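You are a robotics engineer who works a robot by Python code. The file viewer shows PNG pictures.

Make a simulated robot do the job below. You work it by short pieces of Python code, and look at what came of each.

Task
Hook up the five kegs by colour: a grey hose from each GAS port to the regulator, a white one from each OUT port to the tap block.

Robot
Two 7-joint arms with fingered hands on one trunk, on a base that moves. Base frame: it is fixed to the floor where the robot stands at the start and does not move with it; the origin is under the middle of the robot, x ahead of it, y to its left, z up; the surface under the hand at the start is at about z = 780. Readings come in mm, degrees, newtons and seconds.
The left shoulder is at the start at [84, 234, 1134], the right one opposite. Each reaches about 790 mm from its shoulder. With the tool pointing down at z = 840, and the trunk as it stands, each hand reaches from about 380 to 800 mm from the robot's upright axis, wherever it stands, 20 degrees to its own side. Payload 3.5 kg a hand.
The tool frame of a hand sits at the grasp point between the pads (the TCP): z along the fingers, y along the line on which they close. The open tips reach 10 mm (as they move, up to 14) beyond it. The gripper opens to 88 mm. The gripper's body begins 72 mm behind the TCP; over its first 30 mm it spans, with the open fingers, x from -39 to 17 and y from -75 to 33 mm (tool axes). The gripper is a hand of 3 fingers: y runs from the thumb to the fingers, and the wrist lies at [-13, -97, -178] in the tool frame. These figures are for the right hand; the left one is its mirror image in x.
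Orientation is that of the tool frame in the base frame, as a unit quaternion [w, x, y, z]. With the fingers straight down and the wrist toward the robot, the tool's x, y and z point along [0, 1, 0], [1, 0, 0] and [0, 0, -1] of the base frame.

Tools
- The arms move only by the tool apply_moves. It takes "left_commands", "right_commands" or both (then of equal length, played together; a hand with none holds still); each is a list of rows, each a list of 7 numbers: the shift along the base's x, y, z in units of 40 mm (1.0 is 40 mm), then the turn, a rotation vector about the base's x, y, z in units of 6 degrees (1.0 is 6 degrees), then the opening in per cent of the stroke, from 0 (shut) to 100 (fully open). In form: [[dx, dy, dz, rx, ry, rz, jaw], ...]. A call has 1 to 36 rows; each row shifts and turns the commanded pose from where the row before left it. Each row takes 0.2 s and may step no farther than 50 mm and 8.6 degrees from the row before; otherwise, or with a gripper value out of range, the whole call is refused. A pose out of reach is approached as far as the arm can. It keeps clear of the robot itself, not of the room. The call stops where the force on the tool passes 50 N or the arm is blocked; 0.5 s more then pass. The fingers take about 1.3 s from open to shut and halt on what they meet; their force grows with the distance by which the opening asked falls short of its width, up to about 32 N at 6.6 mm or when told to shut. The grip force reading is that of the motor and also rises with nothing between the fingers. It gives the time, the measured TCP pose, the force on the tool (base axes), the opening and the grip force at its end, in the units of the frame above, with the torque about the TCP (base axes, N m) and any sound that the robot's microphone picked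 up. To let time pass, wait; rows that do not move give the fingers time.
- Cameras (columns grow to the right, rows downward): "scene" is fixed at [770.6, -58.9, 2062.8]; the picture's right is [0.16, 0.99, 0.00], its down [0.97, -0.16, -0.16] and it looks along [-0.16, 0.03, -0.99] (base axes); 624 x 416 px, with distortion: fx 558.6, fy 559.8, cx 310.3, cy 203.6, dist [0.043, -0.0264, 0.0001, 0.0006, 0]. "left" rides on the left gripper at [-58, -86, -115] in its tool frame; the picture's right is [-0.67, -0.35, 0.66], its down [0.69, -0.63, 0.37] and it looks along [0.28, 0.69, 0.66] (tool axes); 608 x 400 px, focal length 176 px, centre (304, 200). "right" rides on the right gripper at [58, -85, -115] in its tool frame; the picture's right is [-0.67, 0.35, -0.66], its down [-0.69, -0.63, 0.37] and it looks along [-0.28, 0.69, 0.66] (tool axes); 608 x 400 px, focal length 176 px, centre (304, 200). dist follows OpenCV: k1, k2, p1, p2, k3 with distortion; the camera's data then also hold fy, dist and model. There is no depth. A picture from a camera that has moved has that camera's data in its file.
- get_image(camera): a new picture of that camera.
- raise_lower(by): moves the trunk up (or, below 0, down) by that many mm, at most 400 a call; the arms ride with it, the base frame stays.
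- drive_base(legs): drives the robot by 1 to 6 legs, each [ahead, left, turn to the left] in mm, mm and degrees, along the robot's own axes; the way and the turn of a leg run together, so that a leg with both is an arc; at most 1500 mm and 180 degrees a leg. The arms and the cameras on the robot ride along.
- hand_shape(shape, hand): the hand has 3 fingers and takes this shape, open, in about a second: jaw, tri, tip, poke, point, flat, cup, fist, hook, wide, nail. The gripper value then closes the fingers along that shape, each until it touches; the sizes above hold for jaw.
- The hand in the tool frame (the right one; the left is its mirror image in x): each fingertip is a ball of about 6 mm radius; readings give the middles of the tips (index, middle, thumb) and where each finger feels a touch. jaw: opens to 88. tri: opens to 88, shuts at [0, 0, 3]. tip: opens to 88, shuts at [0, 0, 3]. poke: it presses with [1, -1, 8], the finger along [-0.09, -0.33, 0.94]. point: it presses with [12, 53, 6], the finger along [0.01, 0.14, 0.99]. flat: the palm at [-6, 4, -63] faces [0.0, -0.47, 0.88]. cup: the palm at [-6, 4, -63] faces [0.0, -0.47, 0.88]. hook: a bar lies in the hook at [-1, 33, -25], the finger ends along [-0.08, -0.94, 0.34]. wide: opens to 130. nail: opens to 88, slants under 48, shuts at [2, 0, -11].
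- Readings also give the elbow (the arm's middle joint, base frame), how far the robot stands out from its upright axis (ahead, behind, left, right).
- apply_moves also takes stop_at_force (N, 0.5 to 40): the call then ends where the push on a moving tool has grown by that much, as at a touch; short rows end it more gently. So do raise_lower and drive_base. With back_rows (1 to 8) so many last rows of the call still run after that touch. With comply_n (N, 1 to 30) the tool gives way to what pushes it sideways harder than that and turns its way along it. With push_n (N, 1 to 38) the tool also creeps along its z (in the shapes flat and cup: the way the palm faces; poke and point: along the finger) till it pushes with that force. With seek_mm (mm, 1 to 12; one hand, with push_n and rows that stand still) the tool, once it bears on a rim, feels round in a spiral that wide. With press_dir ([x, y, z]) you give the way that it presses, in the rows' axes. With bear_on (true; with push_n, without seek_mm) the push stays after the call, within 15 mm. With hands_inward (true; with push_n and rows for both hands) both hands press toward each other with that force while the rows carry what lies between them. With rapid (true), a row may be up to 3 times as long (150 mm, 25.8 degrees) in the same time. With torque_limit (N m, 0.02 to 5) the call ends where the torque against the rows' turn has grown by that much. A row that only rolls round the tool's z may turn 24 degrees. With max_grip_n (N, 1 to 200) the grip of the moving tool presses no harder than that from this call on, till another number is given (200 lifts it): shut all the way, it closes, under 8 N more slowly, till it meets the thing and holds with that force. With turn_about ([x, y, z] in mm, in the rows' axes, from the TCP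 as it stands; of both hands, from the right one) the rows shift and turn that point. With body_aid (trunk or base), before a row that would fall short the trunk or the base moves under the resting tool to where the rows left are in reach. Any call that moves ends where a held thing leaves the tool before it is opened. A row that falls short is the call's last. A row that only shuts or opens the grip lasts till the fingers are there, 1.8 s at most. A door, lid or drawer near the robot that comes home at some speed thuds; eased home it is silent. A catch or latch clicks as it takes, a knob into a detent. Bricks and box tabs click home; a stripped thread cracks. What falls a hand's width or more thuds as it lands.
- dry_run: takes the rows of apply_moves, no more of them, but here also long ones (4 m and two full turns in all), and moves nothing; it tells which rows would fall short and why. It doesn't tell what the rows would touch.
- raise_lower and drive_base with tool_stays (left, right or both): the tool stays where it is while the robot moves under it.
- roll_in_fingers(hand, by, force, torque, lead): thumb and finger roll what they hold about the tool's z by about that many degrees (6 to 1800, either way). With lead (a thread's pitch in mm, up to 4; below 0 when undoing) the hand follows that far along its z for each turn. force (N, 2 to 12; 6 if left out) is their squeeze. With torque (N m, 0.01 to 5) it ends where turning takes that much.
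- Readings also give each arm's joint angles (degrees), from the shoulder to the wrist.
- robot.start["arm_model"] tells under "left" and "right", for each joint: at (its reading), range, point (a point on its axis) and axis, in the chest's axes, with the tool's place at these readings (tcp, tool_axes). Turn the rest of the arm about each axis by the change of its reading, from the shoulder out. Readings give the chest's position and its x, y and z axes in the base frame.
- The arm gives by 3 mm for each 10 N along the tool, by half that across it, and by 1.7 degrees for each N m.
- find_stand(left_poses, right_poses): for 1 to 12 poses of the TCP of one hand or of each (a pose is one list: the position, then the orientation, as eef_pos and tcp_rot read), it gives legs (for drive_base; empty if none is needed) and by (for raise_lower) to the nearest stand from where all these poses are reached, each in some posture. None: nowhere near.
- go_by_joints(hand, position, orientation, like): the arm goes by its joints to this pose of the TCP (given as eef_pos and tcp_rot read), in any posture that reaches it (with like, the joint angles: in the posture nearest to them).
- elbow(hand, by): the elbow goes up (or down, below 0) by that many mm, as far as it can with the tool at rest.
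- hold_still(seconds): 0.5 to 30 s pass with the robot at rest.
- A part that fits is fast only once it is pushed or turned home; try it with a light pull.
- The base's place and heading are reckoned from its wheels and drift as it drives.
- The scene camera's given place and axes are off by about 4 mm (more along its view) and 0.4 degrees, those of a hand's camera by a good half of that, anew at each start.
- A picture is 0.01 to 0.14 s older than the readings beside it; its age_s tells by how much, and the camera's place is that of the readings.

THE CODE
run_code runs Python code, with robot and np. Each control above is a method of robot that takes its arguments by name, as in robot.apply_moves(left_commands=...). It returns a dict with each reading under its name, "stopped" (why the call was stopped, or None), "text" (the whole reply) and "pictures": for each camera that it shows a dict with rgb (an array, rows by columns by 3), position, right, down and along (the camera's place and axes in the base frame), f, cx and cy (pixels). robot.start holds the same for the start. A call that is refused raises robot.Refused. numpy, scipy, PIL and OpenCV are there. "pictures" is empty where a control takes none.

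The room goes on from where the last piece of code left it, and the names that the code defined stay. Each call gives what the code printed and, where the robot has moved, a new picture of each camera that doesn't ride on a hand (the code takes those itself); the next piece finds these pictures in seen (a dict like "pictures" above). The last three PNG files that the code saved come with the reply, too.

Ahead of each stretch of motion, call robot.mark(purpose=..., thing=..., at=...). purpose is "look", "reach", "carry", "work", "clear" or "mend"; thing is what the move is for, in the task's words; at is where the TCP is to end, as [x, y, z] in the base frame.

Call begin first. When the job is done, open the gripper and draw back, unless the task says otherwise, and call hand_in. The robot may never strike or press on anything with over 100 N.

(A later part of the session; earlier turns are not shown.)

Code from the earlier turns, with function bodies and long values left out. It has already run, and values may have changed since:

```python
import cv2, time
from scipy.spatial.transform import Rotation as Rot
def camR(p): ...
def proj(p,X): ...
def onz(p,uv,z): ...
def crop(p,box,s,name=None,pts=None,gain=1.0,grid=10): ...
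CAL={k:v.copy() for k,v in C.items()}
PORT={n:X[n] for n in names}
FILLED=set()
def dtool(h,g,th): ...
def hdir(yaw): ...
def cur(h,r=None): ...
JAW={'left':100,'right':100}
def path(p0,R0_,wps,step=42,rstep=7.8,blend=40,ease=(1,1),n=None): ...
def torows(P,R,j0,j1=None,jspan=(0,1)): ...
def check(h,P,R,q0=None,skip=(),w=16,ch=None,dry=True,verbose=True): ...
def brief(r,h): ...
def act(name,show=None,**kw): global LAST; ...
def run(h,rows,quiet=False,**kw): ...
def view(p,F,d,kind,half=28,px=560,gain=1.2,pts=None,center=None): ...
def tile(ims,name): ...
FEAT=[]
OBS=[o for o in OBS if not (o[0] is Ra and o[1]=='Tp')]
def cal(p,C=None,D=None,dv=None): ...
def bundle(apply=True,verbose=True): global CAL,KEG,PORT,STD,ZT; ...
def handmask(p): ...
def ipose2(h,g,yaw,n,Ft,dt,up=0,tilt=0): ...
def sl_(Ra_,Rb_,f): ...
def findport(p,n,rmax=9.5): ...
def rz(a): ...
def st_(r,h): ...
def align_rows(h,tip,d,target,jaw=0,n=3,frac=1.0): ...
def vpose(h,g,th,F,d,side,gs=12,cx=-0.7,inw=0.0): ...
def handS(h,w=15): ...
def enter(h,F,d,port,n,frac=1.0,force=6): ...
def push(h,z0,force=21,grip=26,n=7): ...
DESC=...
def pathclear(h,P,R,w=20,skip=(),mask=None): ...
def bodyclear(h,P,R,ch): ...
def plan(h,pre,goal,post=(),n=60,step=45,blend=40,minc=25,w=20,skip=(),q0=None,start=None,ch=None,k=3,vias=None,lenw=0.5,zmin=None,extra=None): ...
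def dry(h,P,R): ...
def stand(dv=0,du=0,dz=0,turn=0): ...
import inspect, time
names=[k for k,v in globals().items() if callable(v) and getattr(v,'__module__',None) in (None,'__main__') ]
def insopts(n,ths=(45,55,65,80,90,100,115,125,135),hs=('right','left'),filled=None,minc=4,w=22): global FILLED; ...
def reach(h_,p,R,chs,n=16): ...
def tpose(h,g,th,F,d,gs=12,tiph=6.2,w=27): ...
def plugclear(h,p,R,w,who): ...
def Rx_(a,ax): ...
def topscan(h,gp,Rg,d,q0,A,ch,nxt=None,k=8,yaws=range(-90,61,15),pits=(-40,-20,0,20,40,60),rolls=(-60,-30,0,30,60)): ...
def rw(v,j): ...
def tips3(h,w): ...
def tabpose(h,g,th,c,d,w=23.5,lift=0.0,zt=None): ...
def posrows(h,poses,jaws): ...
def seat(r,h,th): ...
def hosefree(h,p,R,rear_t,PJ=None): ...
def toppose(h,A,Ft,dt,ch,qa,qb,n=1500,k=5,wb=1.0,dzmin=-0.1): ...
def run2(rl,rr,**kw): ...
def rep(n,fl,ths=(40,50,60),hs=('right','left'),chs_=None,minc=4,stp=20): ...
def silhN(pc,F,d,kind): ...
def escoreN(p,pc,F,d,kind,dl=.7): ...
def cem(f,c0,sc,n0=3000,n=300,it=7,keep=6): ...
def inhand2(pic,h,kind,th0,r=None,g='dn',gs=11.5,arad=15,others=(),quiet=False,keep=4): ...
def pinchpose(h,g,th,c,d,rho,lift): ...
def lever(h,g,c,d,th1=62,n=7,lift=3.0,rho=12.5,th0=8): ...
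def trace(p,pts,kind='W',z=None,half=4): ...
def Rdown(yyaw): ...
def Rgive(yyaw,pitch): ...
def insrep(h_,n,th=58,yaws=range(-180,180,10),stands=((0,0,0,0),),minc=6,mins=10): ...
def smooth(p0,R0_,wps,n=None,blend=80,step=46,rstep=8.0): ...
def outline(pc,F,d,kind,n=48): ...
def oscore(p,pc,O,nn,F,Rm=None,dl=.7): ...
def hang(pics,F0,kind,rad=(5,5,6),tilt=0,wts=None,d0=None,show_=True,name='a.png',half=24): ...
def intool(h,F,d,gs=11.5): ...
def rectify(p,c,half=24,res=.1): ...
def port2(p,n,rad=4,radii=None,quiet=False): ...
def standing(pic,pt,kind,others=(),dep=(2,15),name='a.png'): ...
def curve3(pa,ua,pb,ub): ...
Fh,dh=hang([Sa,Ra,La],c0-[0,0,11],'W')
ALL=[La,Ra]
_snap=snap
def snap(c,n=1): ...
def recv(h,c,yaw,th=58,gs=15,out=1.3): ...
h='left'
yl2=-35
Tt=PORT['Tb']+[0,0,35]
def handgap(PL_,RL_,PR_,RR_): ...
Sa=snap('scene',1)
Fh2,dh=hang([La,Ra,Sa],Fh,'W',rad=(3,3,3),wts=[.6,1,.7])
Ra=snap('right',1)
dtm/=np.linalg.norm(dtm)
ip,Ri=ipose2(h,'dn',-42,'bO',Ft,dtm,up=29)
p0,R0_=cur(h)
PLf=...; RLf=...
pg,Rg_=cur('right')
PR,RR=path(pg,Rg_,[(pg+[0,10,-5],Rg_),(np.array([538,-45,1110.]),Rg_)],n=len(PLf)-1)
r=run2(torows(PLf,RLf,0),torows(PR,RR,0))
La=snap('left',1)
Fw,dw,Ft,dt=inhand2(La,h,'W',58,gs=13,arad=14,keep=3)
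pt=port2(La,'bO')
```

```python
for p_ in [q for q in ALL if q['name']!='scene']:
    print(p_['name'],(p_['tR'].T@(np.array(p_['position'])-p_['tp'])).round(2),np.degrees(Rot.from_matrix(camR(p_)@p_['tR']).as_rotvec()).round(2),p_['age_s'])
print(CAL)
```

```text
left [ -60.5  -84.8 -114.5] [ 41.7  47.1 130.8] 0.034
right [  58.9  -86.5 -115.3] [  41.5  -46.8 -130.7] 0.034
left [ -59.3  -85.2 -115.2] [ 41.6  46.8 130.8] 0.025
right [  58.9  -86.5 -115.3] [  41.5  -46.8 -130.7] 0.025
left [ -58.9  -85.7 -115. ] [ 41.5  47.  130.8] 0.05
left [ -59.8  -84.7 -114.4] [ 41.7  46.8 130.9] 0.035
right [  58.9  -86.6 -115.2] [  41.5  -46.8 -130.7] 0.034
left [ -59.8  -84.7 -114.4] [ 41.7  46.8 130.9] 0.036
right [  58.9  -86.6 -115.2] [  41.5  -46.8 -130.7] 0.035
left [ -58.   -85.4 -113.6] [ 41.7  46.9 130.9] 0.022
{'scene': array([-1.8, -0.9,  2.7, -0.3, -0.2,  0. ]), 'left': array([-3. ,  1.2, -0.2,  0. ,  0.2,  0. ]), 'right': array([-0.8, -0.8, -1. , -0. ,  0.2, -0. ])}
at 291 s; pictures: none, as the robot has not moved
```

```python
hp={id(p):p for p in ALL+[o[0] for o in OBS+FEAT] if p['name']!='scene'}
CT={}
for h_ in ('left','right'):
    u={tuple(p['tp']):p for p in hp.values() if p['name']==h_}.values(); T_=np.array([p['tR'].T@(np.array(p['position'])-p['tp']) for p in u]); Rm=Rot.from_matrix([camR(p)@p['tR'] for p in u])
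    print(h_,len(T_),T_.mean(0).round(2),T_.std(0).round(2),np.degrees((Rm*Rm.mean().inv()).as_rotvec()).std(0).round(2)); CT[h_]=(T_.mean(0),Rm.mean().as_matrix())
CT['left']=((CT['left'][0]+[-58,-86,-115])/2,CT['left'][1]); CT['right']=((CT['right'][0]+[58,-85,-115])/2,CT['right'][1])
def fuse(p):
    if p['name']=='scene' or p.get('fused'): return p
    t,Rc=CT[p['name']]; R2=Rc.T@camR(p); R2=R2.T; Rf=sl_(p['tR'],R2,.5); tp=(p['tp']+np.array(p['position'])-Rf@t)/2
    p['tp0']=p['tp']; p['tp'],p['tR']=tp,Rf; p['position']=tp+Rf@t; p['right'],p['down'],p['along']=Rc@Rf.T; p['fused']=True; return p
for p in hp.values(): fuse(p)
def snap(c,n=1):
    p=fuse(_snap(c,n)); ALL.append(p); return p
def addobs2(p,minsc=.36):
    pc=cal(p); out=[]
    for n in names:
        if n in FILLED or any(o[0] is p and o[1]==n for o in OBS): continue
        f=findport(p,n)
        if f is not None: OBS.append((p,n,f[0])); out.append('%s(%.1f,%.1f)'%(n,f[1][0],f[1][1]))
    print(p['name'],p['tp'].round(),' '.join(out))
seenp=set()
for p in ALL:
    if p['name']!='scene' and (p['name'],tuple(p['tp0'])) not in seenp: seenp.add((p['name'],tuple(p['tp0']))); addobs2(p)
print(len(OBS),len(FEAT)); X_=bundle(apply=False)
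```

```text
left 7 [ -59.   -85.4 -114.5] [0.9 0.5 0.5] [0.1 0.1 0.1]
right 6 [  58.8  -85.4 -114.3] [0.5 1.3 1. ] [0.1 0.1 0.1]
Traceback (most recent call last):
  File "code162", line 23, in <module>
    if p['name']!='scene' and (p['name'],tuple(p['tp0'])) not in seenp: seenp.add((p['name'],tuple(p['tp0']))); addobs2(p)
                                                                                                                ~~~~~~~^^^
  File "code162", line 18, in addobs2
    f=findport(p,n)
  File "code52", line 4, in findport
    pc=cal(p); c=PORT[n].copy(); col=n[1] if n[0].isupper() else n[0]
                 ~~~~^^^
KeyError: 'save'
at 291 s; pictures: none, as the robot has not moved
```

```python
names=list(PORT.keys()); print(names)
seenp=set()
for p in ALL:
    if p['name']!='scene' and (p['name'],tuple(p['tp0'])) not in seenp: seenp.add((p['name'],tuple(p['tp0']))); addobs2(p)
OBS.append((La,'bO',proj(cal(La),port2(La,'bO'))))
print(len(OBS),len(FEAT),[(n_,len({id(o[0]) for o in OBS if o[0]['name']==n_})) for n_ in ('left','right','scene')])
exec(inspect.getsource(bundle).replace('np.array([.3,.3,.3,.07,.07,.07])','np.array([.55,.55,.55,.08,.08,.08])'))
X_=bundle(apply=False)
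```

```text
['gO', 'gG', 'yO', 'yG', 'bO', 'bG', 'pO', 'pG', 'rO', 'rG', 'Tg', 'Tr', 'Tp', 'Tb', 'Ty', 'Rp', 'Ry', 'Rg', 'Rb', 'Rr']
left [ 530. -115.  961.] Tp(-0.5,0.8)
right [ 611. -177. 1161.] bG(-0.2,-0.6) Tg(-0.0,-0.7) Tr(-0.1,-0.6) Tp(-0.2,-0.6) Rp(-0.2,-0.7) Ry(-0.2,-0.6)
left [ 539. -131.  919.] 
right [ 611. -177. 1161.] bG(-0.2,-0.7) Tg(0.0,-0.6) Tr(-0.0,-0.6) Tp(-0.1,-0.5) Rp(-0.2,-0.5) Ry(-0.4,-0.8) Rg(-0.3,-0.8)
left [ 539. -131.  919.] Tr(0.2,-2.4)
left [ 544. -126.  918.] 
right [ 611. -177. 1161.] bG(-0.3,-0.7) Tg(0.0,-0.7) Tr(-0.1,-0.7) Tp(-0.1,-0.6) Rp(-0.3,-0.7) Ry(-0.3,-0.7)
left [ 413.  132. 1018.] bO(0.3,-0.4) bG(0.4,-0.5)
port bO off [ 0.2 -0.7] radii [5.] score 0.44
90 18 [('left', 5), ('right', 6), ('scene', 1)]
{'scene': [-0.93, -1.0, 4.7, -0.31, -0.19, -0.03], 'left': [-2.6, 1.48, 0.56, -0.02, 0.14, -0.05], 'right': [-1.44, -1.1, -0.51, -0.02, 0.13, -0.05]} rms 0.39 z [973.9 830.3 781.1] {}
max port shift 0.81 mean [-0.2 -0.1  0.3]
at 291 s; pictures: none, as the robot has not moved
```

```python
X_=bundle(apply=True,verbose=False)
La=snap('left',2); Sa=snap('scene',2); Ra=snap('right',1)
Fw,dw,Ft,dt=inhand2(La,h,'W',58,gs=13,arad=8,keep=3); pt=port2(La,'bO')
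print('tip-port',(Fw+15.5*dw-pt).round(1)); 
tile([view(La,Fw,dw,'W',half=36,px=440,pts=pt,center=Fw+12*dw),view(Ra,Fw,dw,'W',half=30,px=440,pts=pt)],'a.png')
O,nn=outline(cal(Sa),Fw,dw,'W'); crop(Sa,(360,82,392,118),16,'b.png',gain=1.3,pts=proj(cal(Sa),Fw+O[::2]))
```

```text
in hand: along 13.3 out 1.5 y -0.1 theta 59.8 side 0.2 score 0.263 | tip [415.9 128.6 986.9] tilt 2.9 (0.20s)
port bO off [-0.1  0. ] radii [5.] score 0.46
tip-port [ 3.1 -3.5 12.9]
at 291 s; pictures: a.png, b.png
```

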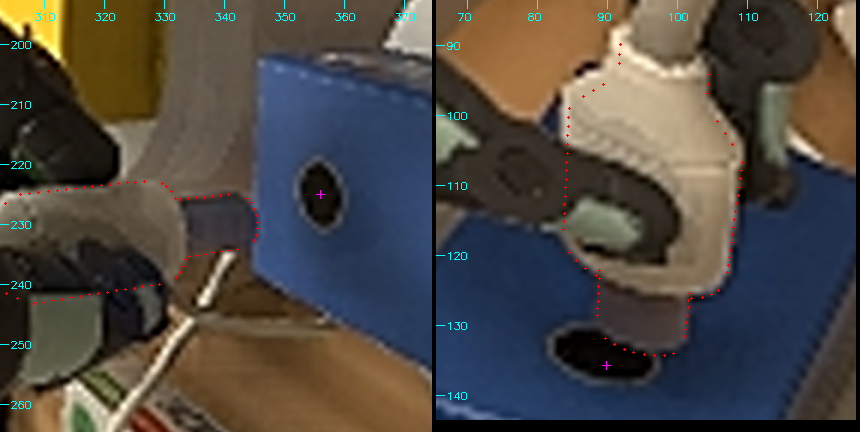

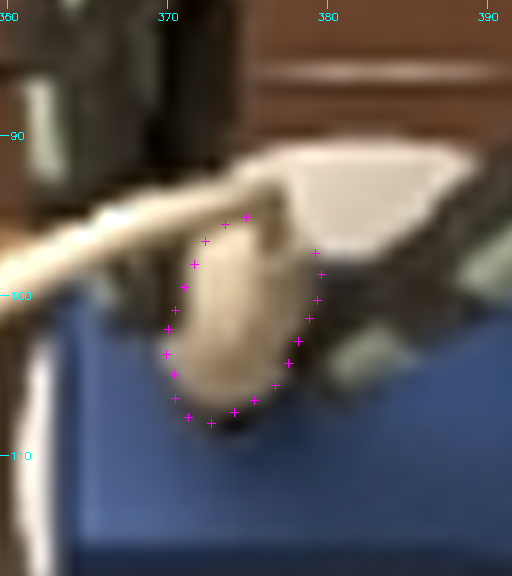

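```python
Fw,dw,Ft,dt=inhand2(La,h,'W',58,gs=13,arad=8,keep=3,others=[Ra]); pt2=port2(Ra,'bO'); print((Fw+15.5*dw-pt).round(1),(Fw+15.5*dw-pt2).round(1))
def enter2(h,F,d,port,n,grip=11,force=3.5,other=None):
    tip=F+15.5*d; rows=align_rows(h,tip,d,port+[0,0,4.0],n=3)
    robot.mark(purpose='work',thing='push the plug into '+DESC[n],at=[float(v) for v in cur(h)[0]+port-tip-[0,0,15]])
    p0=cur(h)[0]; want=p0+np.sum(rows,0)[:3]*40; r=run(h,rows,quiet=True,max_grip_n=grip); print('aligned, off',(cur(h)[0]-want).round(1)); z0=want[2]-4.0
    if r['stopped']: st_(r,h); return z0,-9
    r=run(h,[rw([0,0,-2.5],0)]*6,quiet=True,stop_at_force=force); st_(r,h); dep=z0-r[h+'_eef_pos'][2]; print('depth %.1f'%dep); return z0,dep
z0,dep=enter2(h,Fw,dw,(pt+pt2)/2,'bO')
La=snap('left',1); Ra=snap('right',1)
tile([crop(La,(295,200,365,260),8,gain=1.6),crop(Ra,(65,95,125,155),8,gain=1.4)],'a.png')
```

```text
in hand: along 12.7 out 0.6 y -0.8 theta 61.7 side 1.5 score 0.454 | tip [416.  128.6 987.5] tilt 5.2 (0.30s)
port bO off [-1.   0.9] radii [5.4] score 0.39
[ 3.1 -3.5 13.6] [ 4.1 -4.4 13.6]
aligned, off [0.5 0.3 0.9]
t 293.3 stopped in row 6 (left hand): the force on the tool changed by as much as was asked; the commanded pose now lies on the row's line, as far along as the tool got pos [410.3, 133.7, 998.7] F [0.5, 1.2, -1.5] w 9.4 gf 9.3 touch [[-2.6, 5.5, 2.7], [7.7, 6.2, 3.0], [0.7, -6.9, 3.3]] 
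depth 6.4
at 293 s; pictures: scene, a.png
```

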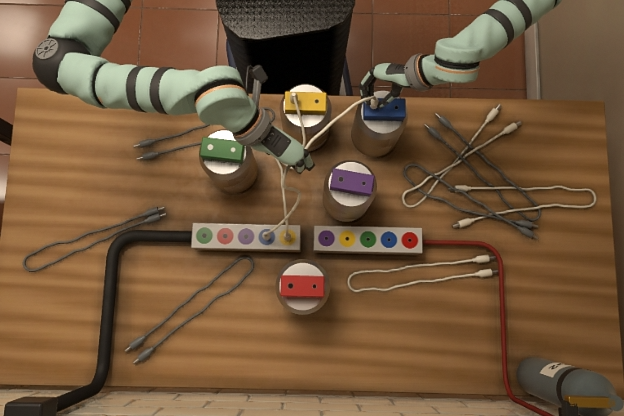

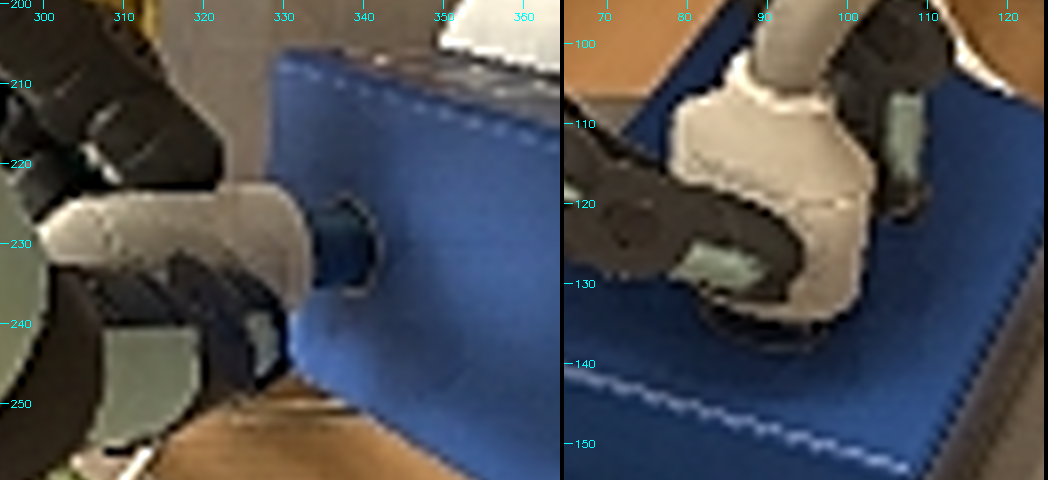

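```python
r=run(h,[rw([0,0,0],0)]*2+[rw([0,0,-2.5],0)]*7,stop_at_force=21,max_grip_n=28,quiet=True); st_(r,h); print('depth %.1f'%(z0-r[h+'_eef_pos'][2]))
La=snap('left',1); Ra=snap('right',1)
tile([crop(La,(295,200,365,260),8,gain=1.6),crop(Ra,(65,95,125,155),8,gain=1.4)],'a.png')
```

```text
t 295.6 None pos [410.8, 135.9, 987.7] F [1.4, 6.5, 16.2] w 4.5 gf 28.0 touch [None, [12.4, 10.7, 3.9], [3.7, -1.4, 1.6]] 
depth 17.4
at 296 s; pictures: scene, a.png
```

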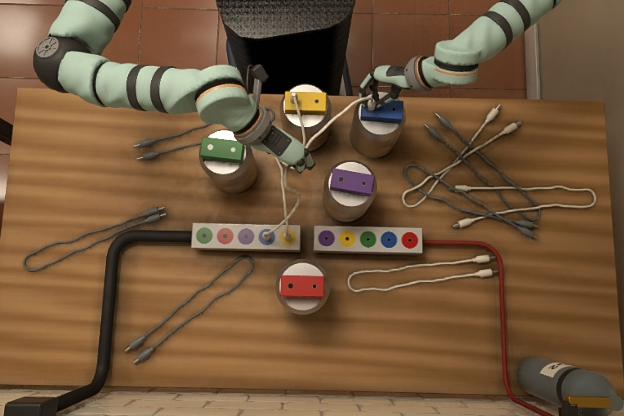

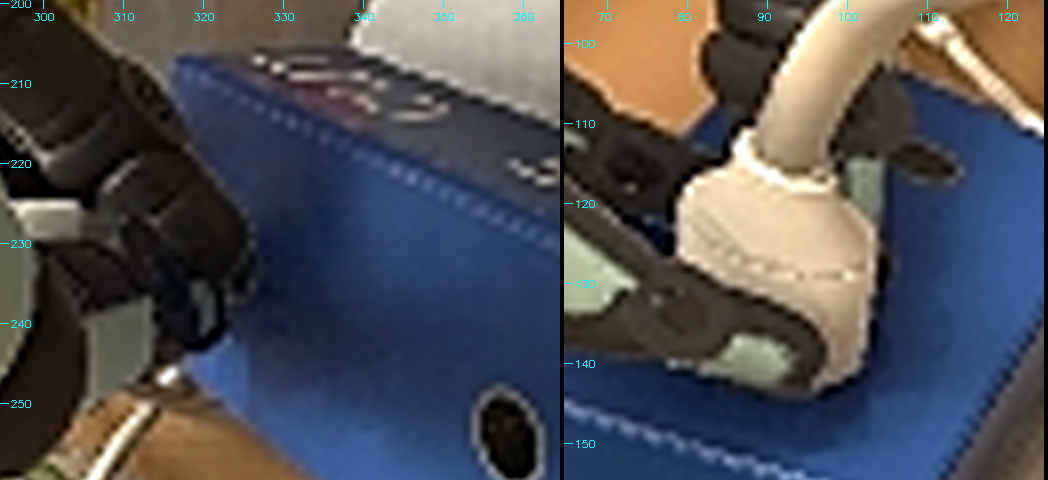

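```python
S0_=snap('scene',1)
robot.mark(purpose='mend',thing='plug in the OUT port of the blue keg',at=[410.,134.,1010.])
r=run(h,[rw([0,0,5],32),rw([-0.4,-1,8],32),rw([0,0,8],32)],quiet=True); st_(r,h)
La=snap('left',2); Ra=snap('right',2); Sb=snap('scene',3); handmask(La); handmask(Ra)
print(findport(Sb,'bG'),findport(Sa,'bG'),findport(La,'bG'))
tile([crop(La,(295,200,375,270),7,gain=1.6,pts=proj(cal(La),[PORT['bO'],PORT['bG']])),crop(Ra,(65,95,135,165),7,gain=1.4,pts=proj(cal(Ra),[PORT['bO'],PORT['bG']]))],'a.png')
tile([crop(p_,(350,85,415,160),6,gain=1.2,pts=proj(cal(p_),[PORT['bO'],PORT['bG']])) for p_ in (Sa,S0_,Sb)],'b.png')
```

```text
t 296.7 None pos [408.5, 132.1, 1004.5] F [0.8, 0.1, -0.1] w 28.5 gf 0.2 touch None 
None (array([396. , 107.1]), array([0.2, 0.2, 0. ]), np.float32(3.9637663)) None
at 297 s; pictures: scene, a.png, b.png
```

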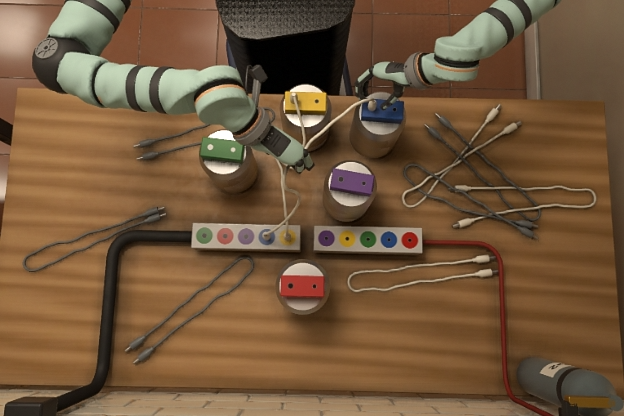

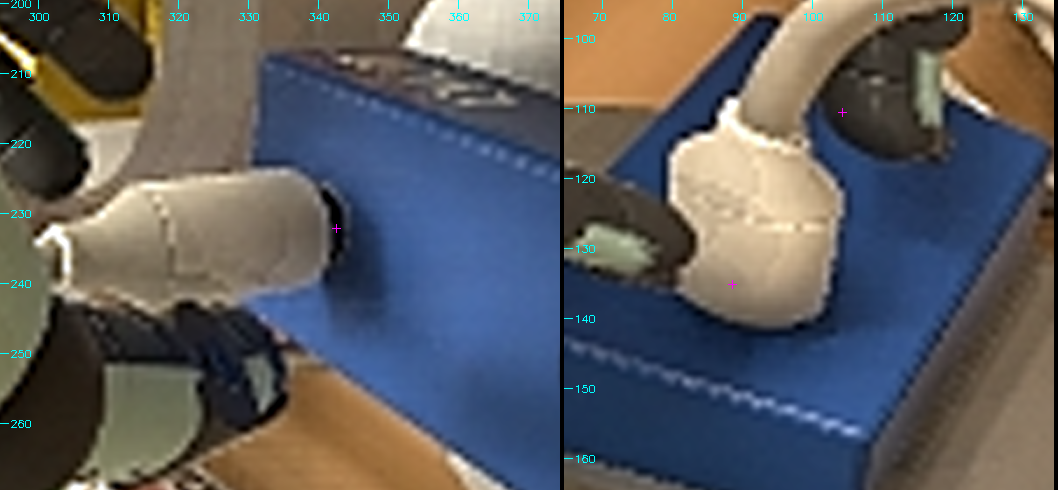

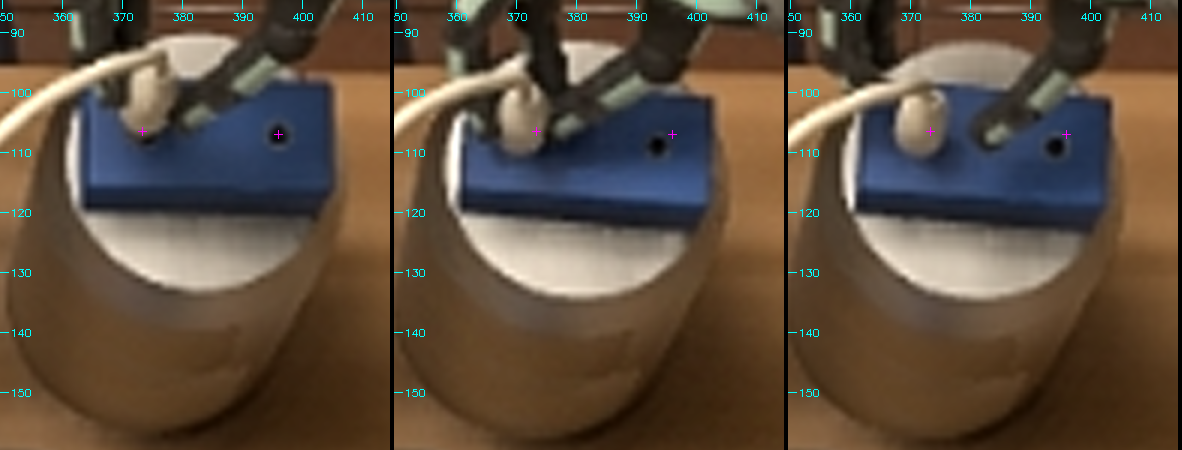

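```python
old=PORT['bG'].copy(); PORT['bG']=onz(cal(Sb),(394.1,109.0),PORT['bG'][2]); f=findport(Sb,'bG'); PORT['bG']=PORT['bG']+(f[1] if f else 0); print(old,PORT['bG'],f)
Fq,dq=hang([La,Ra,Sb],PORT['bO']+[2,-4,5],'W',rad=(3,3,3),tilt=3,wts=[1,1,.5]); intool(h,Fq,dq,26); print(np.linalg.norm((PORT['bG']-Fq)[:2]))
```

```text
[421.6 177.2 973.9] [425.1 172.8 973.9] None
front [414.7 127.3 981.9] d [0.01, 0.04, -1.0] scores [0.21, 0.4, 0.48]
plug in tool: along 19.8 out 6.8 y 0.3 theta 60.2
46.636076508332856
at 297 s; pictures: a.png
```

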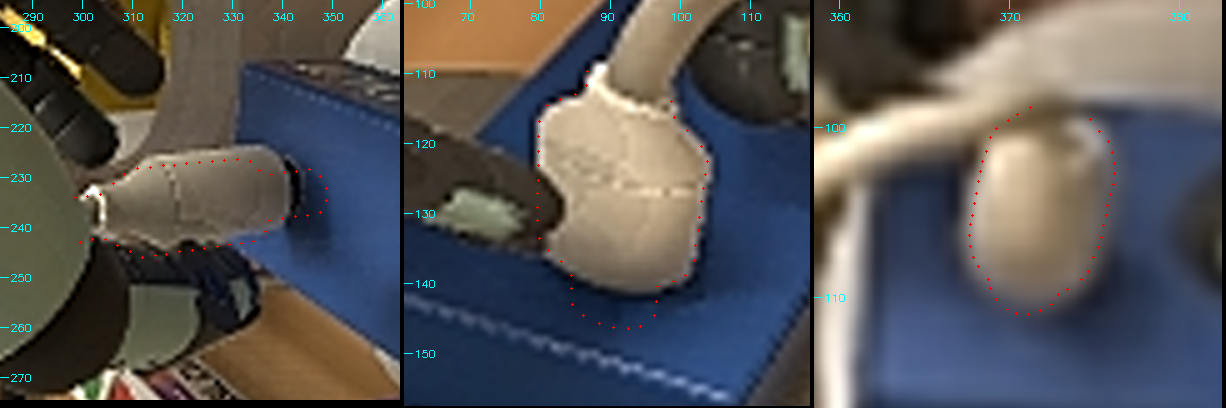

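```python
src=inspect.getsource(hang).replace("name='a.png',half=24):","name='a.png',half=24,nopin=False):").replace("outline(pc,F,d,kind)","outl(pc,F,d,kind,nopin)")
def outl(pc,F,d,kind,nopin):
    O,nn=outline(pc,F,d,kind,n=64 if nopin else 48); k=(O@d<0.3) if nopin else np.ones(len(O),bool); return O[k],nn[k]
exec(src)
for pics,w in (([La],None),([Ra,Sb],None),([La,Ra,Sb],[1,1,.5])):
    Fq,dq=hang(pics,[414.5,127,979.5],'W',rad=(2.5,2.5,2.5) if len(pics)>1 else (2.5,2.5,.3),tilt=0,wts=w,nopin=True); intool(h,Fq,dq,26)
print(cur(h)[0],La['tp'])
```

```text
front [412.4 128.6 979.7] d [0.0, 0.0, -1.0] scores [0.38]
plug in tool: along 22.2 out 3.8 y 0.0 theta 61.3
front [414.6 126.6 982.6] d [0.0, 0.0, -1.0] scores [0.5, 0.49]
plug in tool: along 19.3 out 6.8 y -0.1 theta 61.3
front [414.5 126.3 981.6] d [0.0, 0.0, -1.0] scores [0.23, 0.51, 0.49]
plug in tool: along 20.3 out 6.9 y 0.2 theta 61.3
[ 408.5  132.1 1004.5] [ 408.3  131.6 1004.1]
at 297 s; pictures: a.png
```

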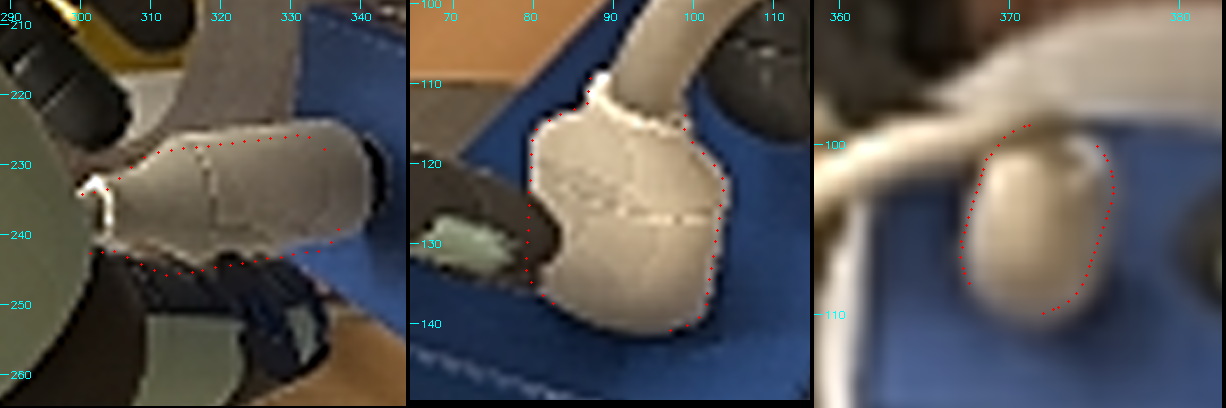

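```python
tt=np.array([[-5,20.3,3],[9,20.3,3],[0,-21.3,2.5]]); tips=tt@La['tR'].T+La['tp']
def balls(p,box,s,C,r=6):
    pc=cal(p); im=crop(p,box,s,gain=1.6)
    for c in C:
        v=c-pc['position']; v/=np.linalg.norm(v); a=np.cross(v,[0,0,1.]); a/=np.linalg.norm(a); b=np.cross(v,a); t=np.arange(16)*np.pi/8
        for u,w in proj(pc,c+r*(np.cos(t)[:,None]*a+np.sin(t)[:,None]*b)): cv2.circle(im,(int(round((u-box[0])*s+(s-1)/2)),int(round((w-box[1])*s+(s-1)/2))),1,(255,0,255),-1)
    return im
tile([balls(La,(290,200,350,270),7,tips),balls(Ra,(55,90,130,150),7,tips),balls(Sb,(355,85,395,120),12,tips)],'a.png')
```

```text
at 297 s; pictures: a.png
```

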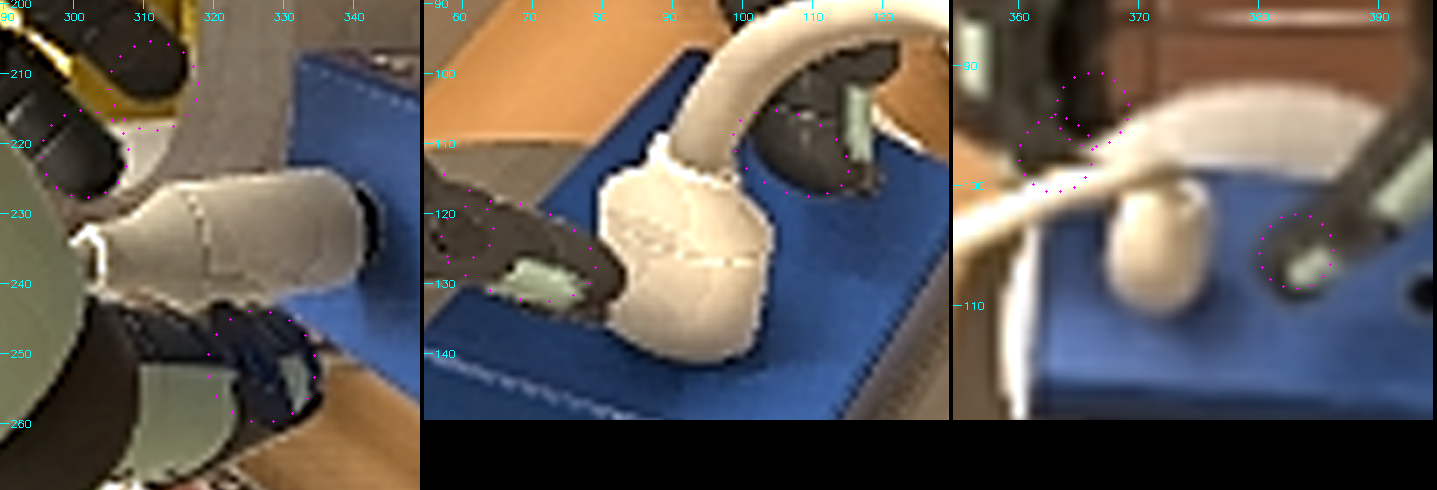

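```python
Hd=cur(h)[1][:,2]*[1,1,0]; Hd/=np.linalg.norm(Hd)
robot.mark(purpose='work',thing='push the plug into the OUT port of the blue keg',at=[411.,129.,1001.])
r=run(h,[rw(3.6*Hd+[0,0,5],32),rw([0,0,0],32),rw([0,0,0],0)],max_grip_n=18,quiet=True); st_(r,h); print(r['left_fingertips']); La=snap('left',1); zz=r['left_eef_pos'][2]
r=run(h,[rw([0,0,-2.5],0)]*6,stop_at_force=21,quiet=True); st_(r,h); print(r['left_fingertips'],'went',zz-r['left_eef_pos'][2]); Lb=snap('left',1); Ra=snap('right',1)
tile([crop(La,(295,200,365,260),7,gain=1.6),crop(Lb,(295,200,365,260),7,gain=1.6),crop(Ra,(65,95,125,155),7,gain=1.4)],'a.png')
```

```text
t 298.7 None pos [413.1, 129.6, 1009.0] F [-0.6, 1.3, 1.4] w 7.1 gf 9.6 touch [[-3.0, 6.1, 7.0], [5.6, 2.2, 3.0], [-0.2, -7.0, 3.8]] 
[[-5.4, 7.7, 3.4], [8.7, 5.4, 2.5], [-0.7, -11.3, 1.5]]
t 300.4 None pos [408.9, 130.9, 1001.3] F [-3.9, 2.0, 20.6] w 5.7 gf 10.0 touch [[-1.7, 3.5, 4.8], [8.4, 5.0, 3.8], [3.5, -8.1, 3.9]] snap
[[-5.5, 5.4, 2.6], [10.0, 6.6, 2.5], [2.0, -11.2, 1.5]] went 7.7000000000000455
at 300 s; pictures: scene, a.png
```

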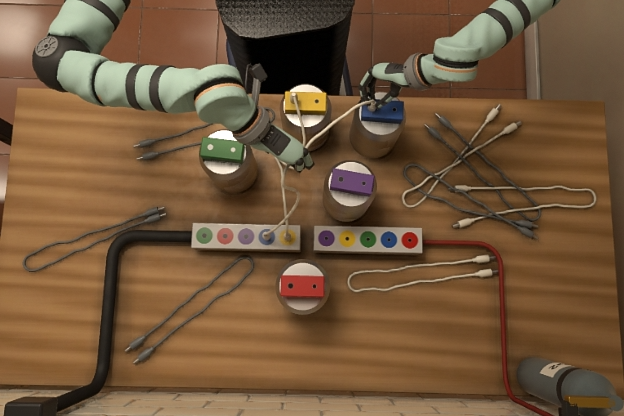

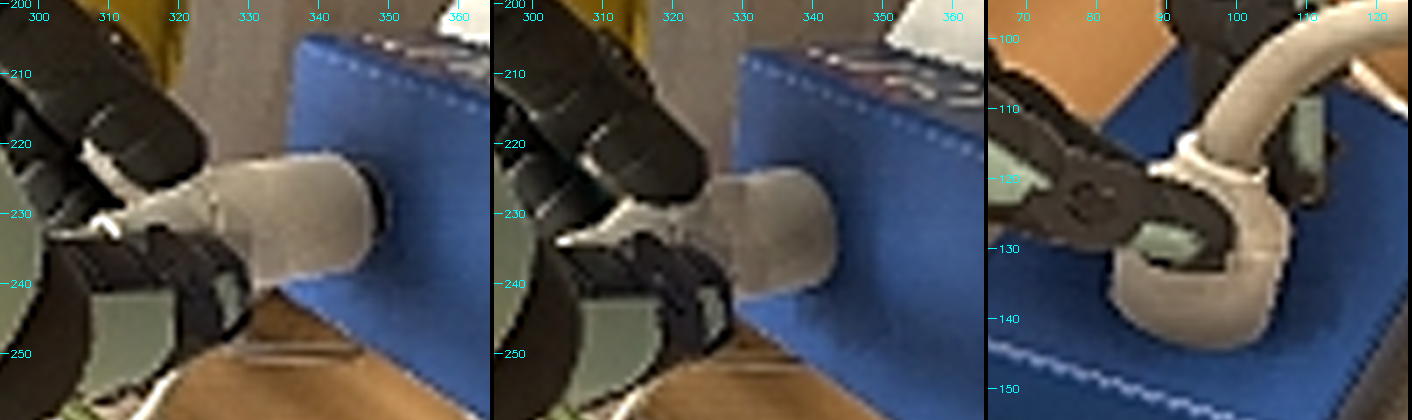

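```python
FILLED.add('bO'); p0,R0_=cur('left'); Hd=R0_[:,2]*[1,1,0]; Hd/=np.linalg.norm(Hd)
look=np.array([520,340,1010.]); Rlook=Rgive(-50,0)
PLf,RLf=plan('left',[(p0-15*Hd+[0,0,25],R0_),(p0-30*Hd+[0,0,70],R0_)],[(look,Rlook)],n=40,minc=40,k=2,skip=('bO',))
pg,Rg_=cur('right'); PR,RR=path(pg,Rg_,[(np.array([500,-28,1025.]),Rg_)],n=6); check('right',PR,RR)
if dry('left',PLf,RLf):
    robot.mark(purpose='clear',thing='white hose of the blue keg',at=[float(v) for v in look])
    rr=[rw([0,0,0],0)]*2+torows(PR,RR,0)+[rw([0,0,0],50)]*3+[rw([0,-5,15],50),rw([0,-15,35],50),rw([0,-15,30],50),rw([0,-5,10],50)]
    r=run2([rw([0,0,2],34)]+torows(PLf,RLf,34),rr); brief(r,'left'); st_(r,'right')
    La=snap('left',3); Sa=snap('scene',4); Ra=snap('right',2)
    crop(La,(0,0,608,400),2,'a.png',grid=50); crop(Sa,(390,90,610,250),6,'b.png',grid=20,gain=1.15)
```

```text
cand 11 score 14 rows 15 margin 14/28 arm 176 viol 0 dq 7 j6 62 err 0 [75, 89, -66, 95, 136, -64, -17]
  cand 38 score 13 rows 15 margin 13/28 arm 176 viol 0 dq 7 j6 50 err 0 [75, 90, -66, 95, 136, -63, -17]
rows 6 hand clear (74.3, 'kegp', [5.0, 32.0, -17.0]) at 6 | sim err 0 margin 29 arm clear 145@0 minJ6 67 end [ 82.  54. -60. 115.  81. -67.  57.] elbow [ 326. -397. 1148.]
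  dry: every row is in reach
  dry: every row is in reach
left t 304.2 stopped None pos [523.2, 339.0, 1003.9] F [0.3, -0.9, 0.1] T [0.01, 0.0, 0.01] w 29.1 gf 0.1 
   q [72.8, 89.7, -63.6, 95.3, 136.0, -63.5, -16.6] elbow [191.8, 510.0, 1197.7]
   left joints allow a turn about the tool's z of : [50.0, -130.0]
   right joints allow a turn about the tool's z of : [130.0, -90.0]
t 304.2 None pos [500.8, -68.4, 1115.3] F [0.7, -0.4, 0.0] w 44.2 gf 0.0 touch None
at 304 s; pictures: scene, a.png, b.png
```

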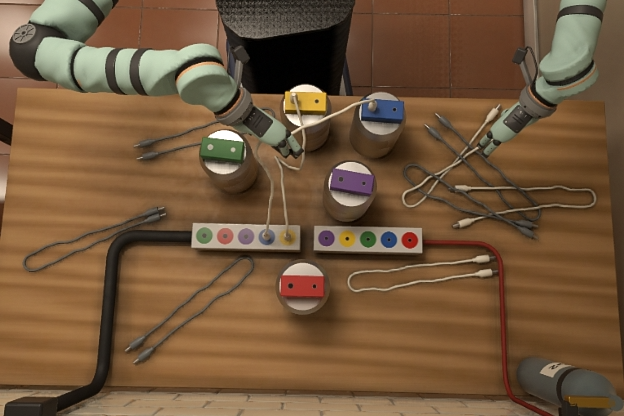

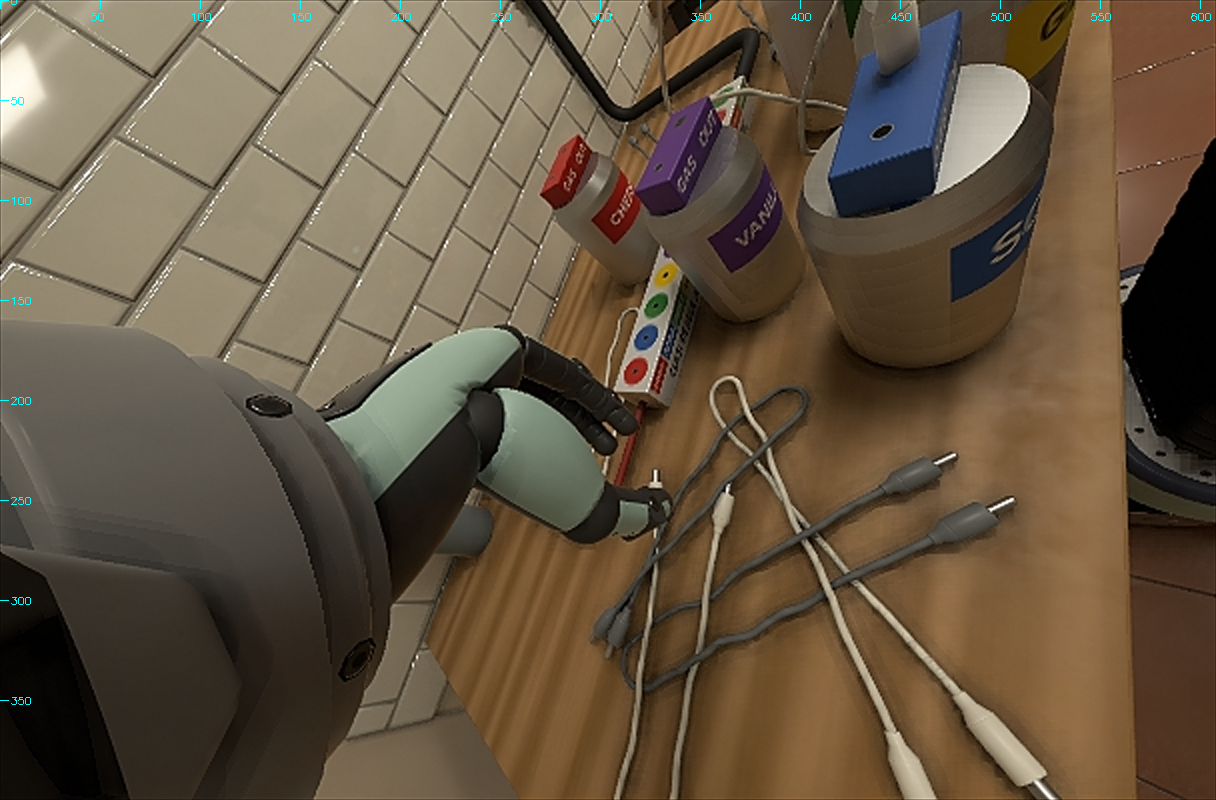

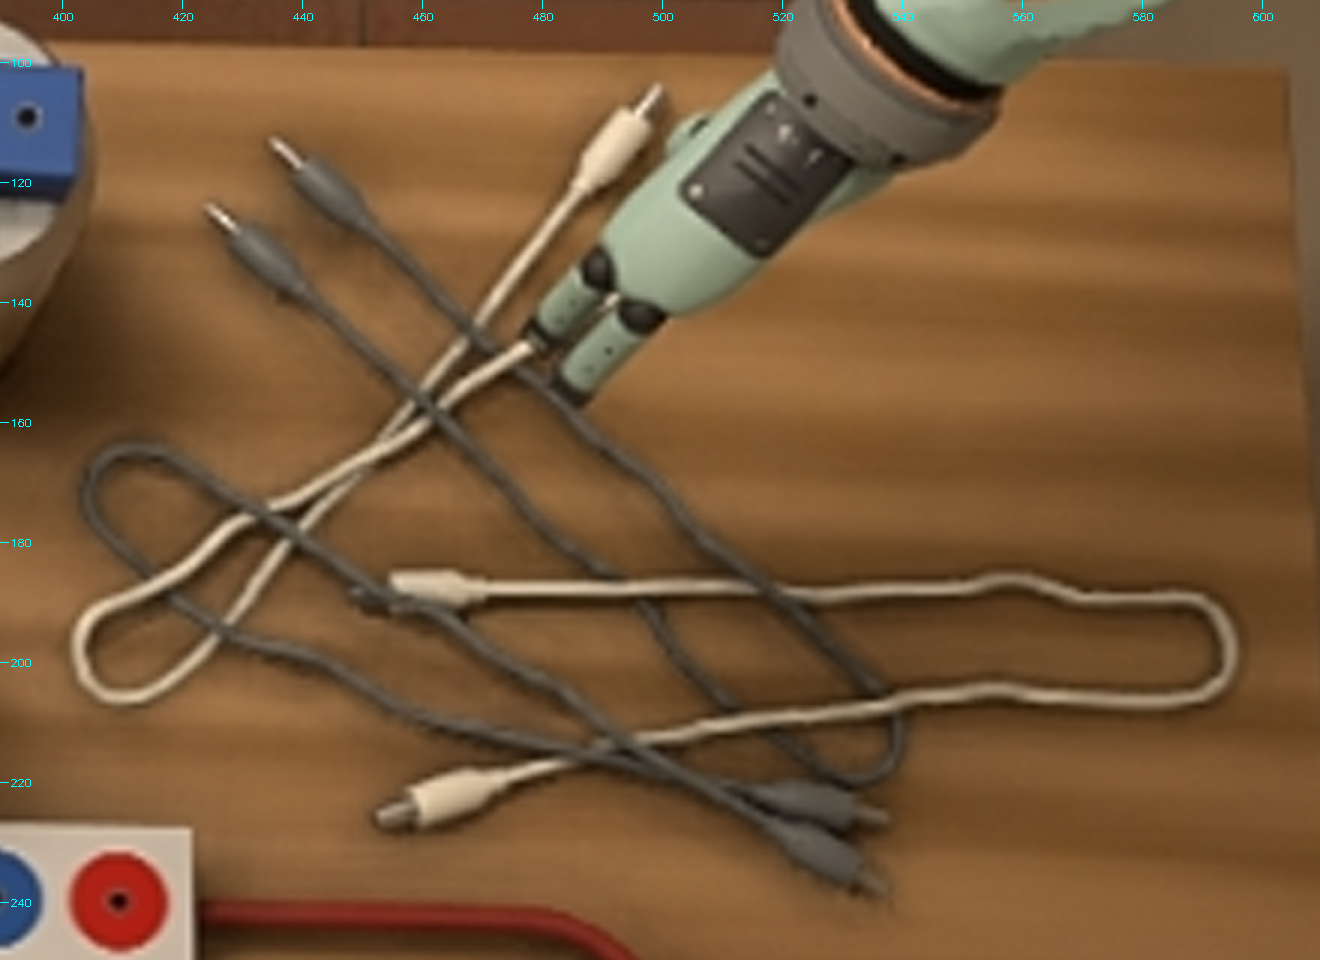

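```python
crop(Ra,(0,0,608,400),2,'a.png',grid=50); crop(Sa,(220,85,410,260),6,'b.png',grid=20,gain=1.15)
```

```text
at 304 s; pictures: a.png, b.png
```

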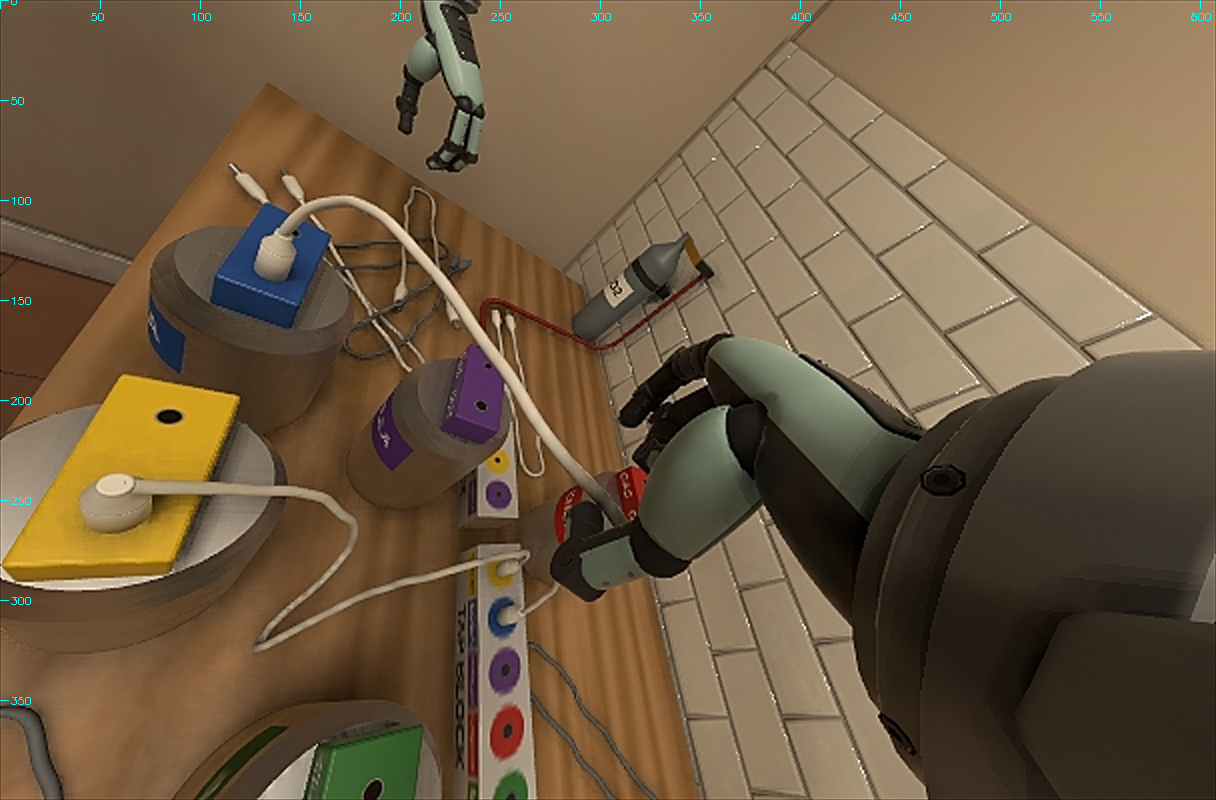

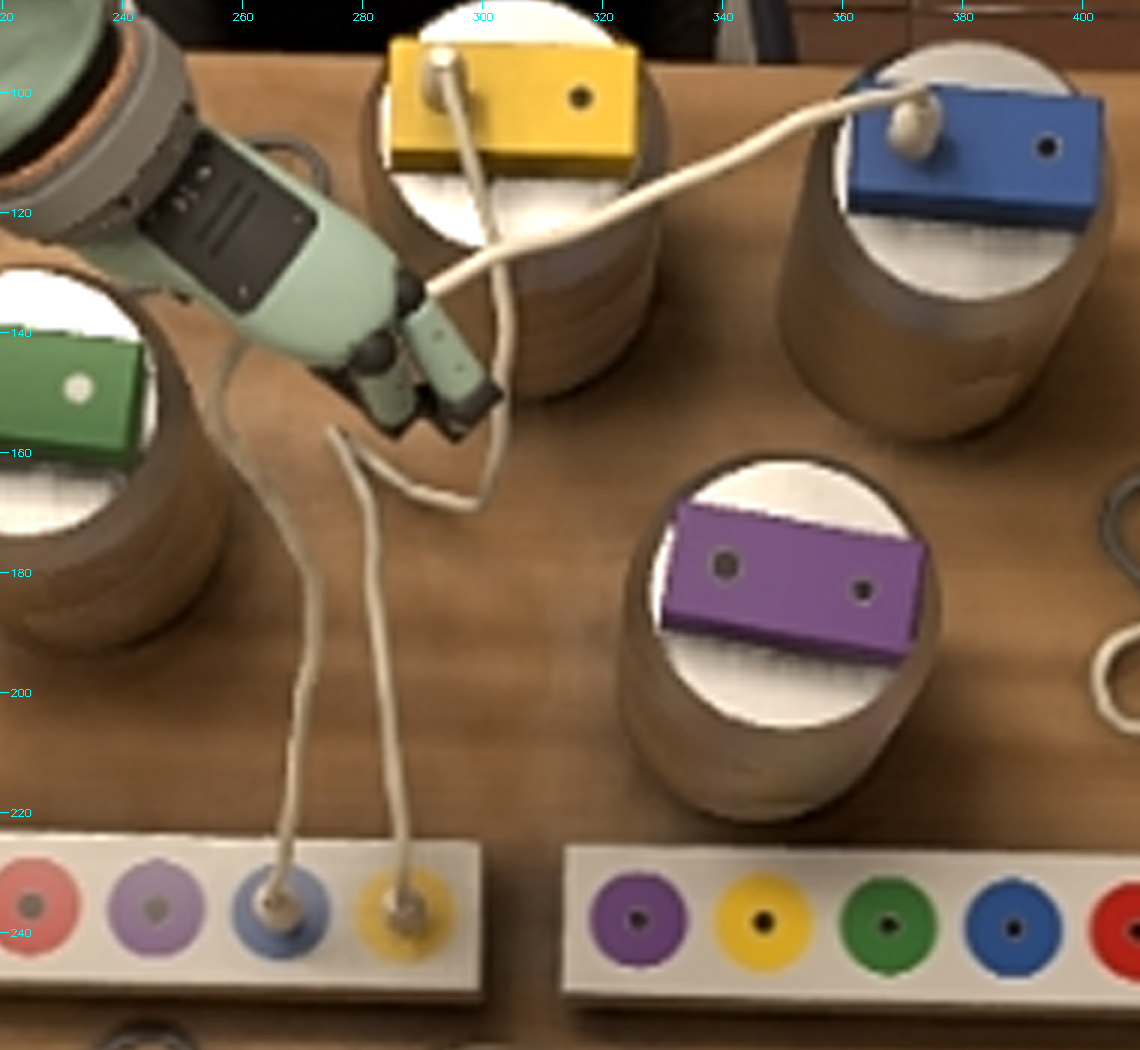

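```python
robot.mark(purpose='clear',thing='white hose of the blue keg',at=[505.,-50.,1040.])
r=run('right',[rw([1,3,-15],70),rw([2,8,-35],100),rw([1,6,-25],100)],quiet=True)
r=act('hand_shape',shape='jaw',hand='right'); JAW['right']=100; st_(r,'right')
Ra=snap('right',1); Sa=snap('scene',2); crop(Ra,(0,0,608,400),2,'a.png',grid=50)
tile([crop(La,(340,180,420,270),7,gain=1.3),crop(La,(290,280,380,360),7,gain=1.4)],'b.png')
```

```text
t 306.5 None pos [505.2, -50.1, 1039.8] F [-0.7, 0.4, 0.3] w 84.6 gf 0.1 touch None
at 307 s; pictures: scene, a.png, b.png
```

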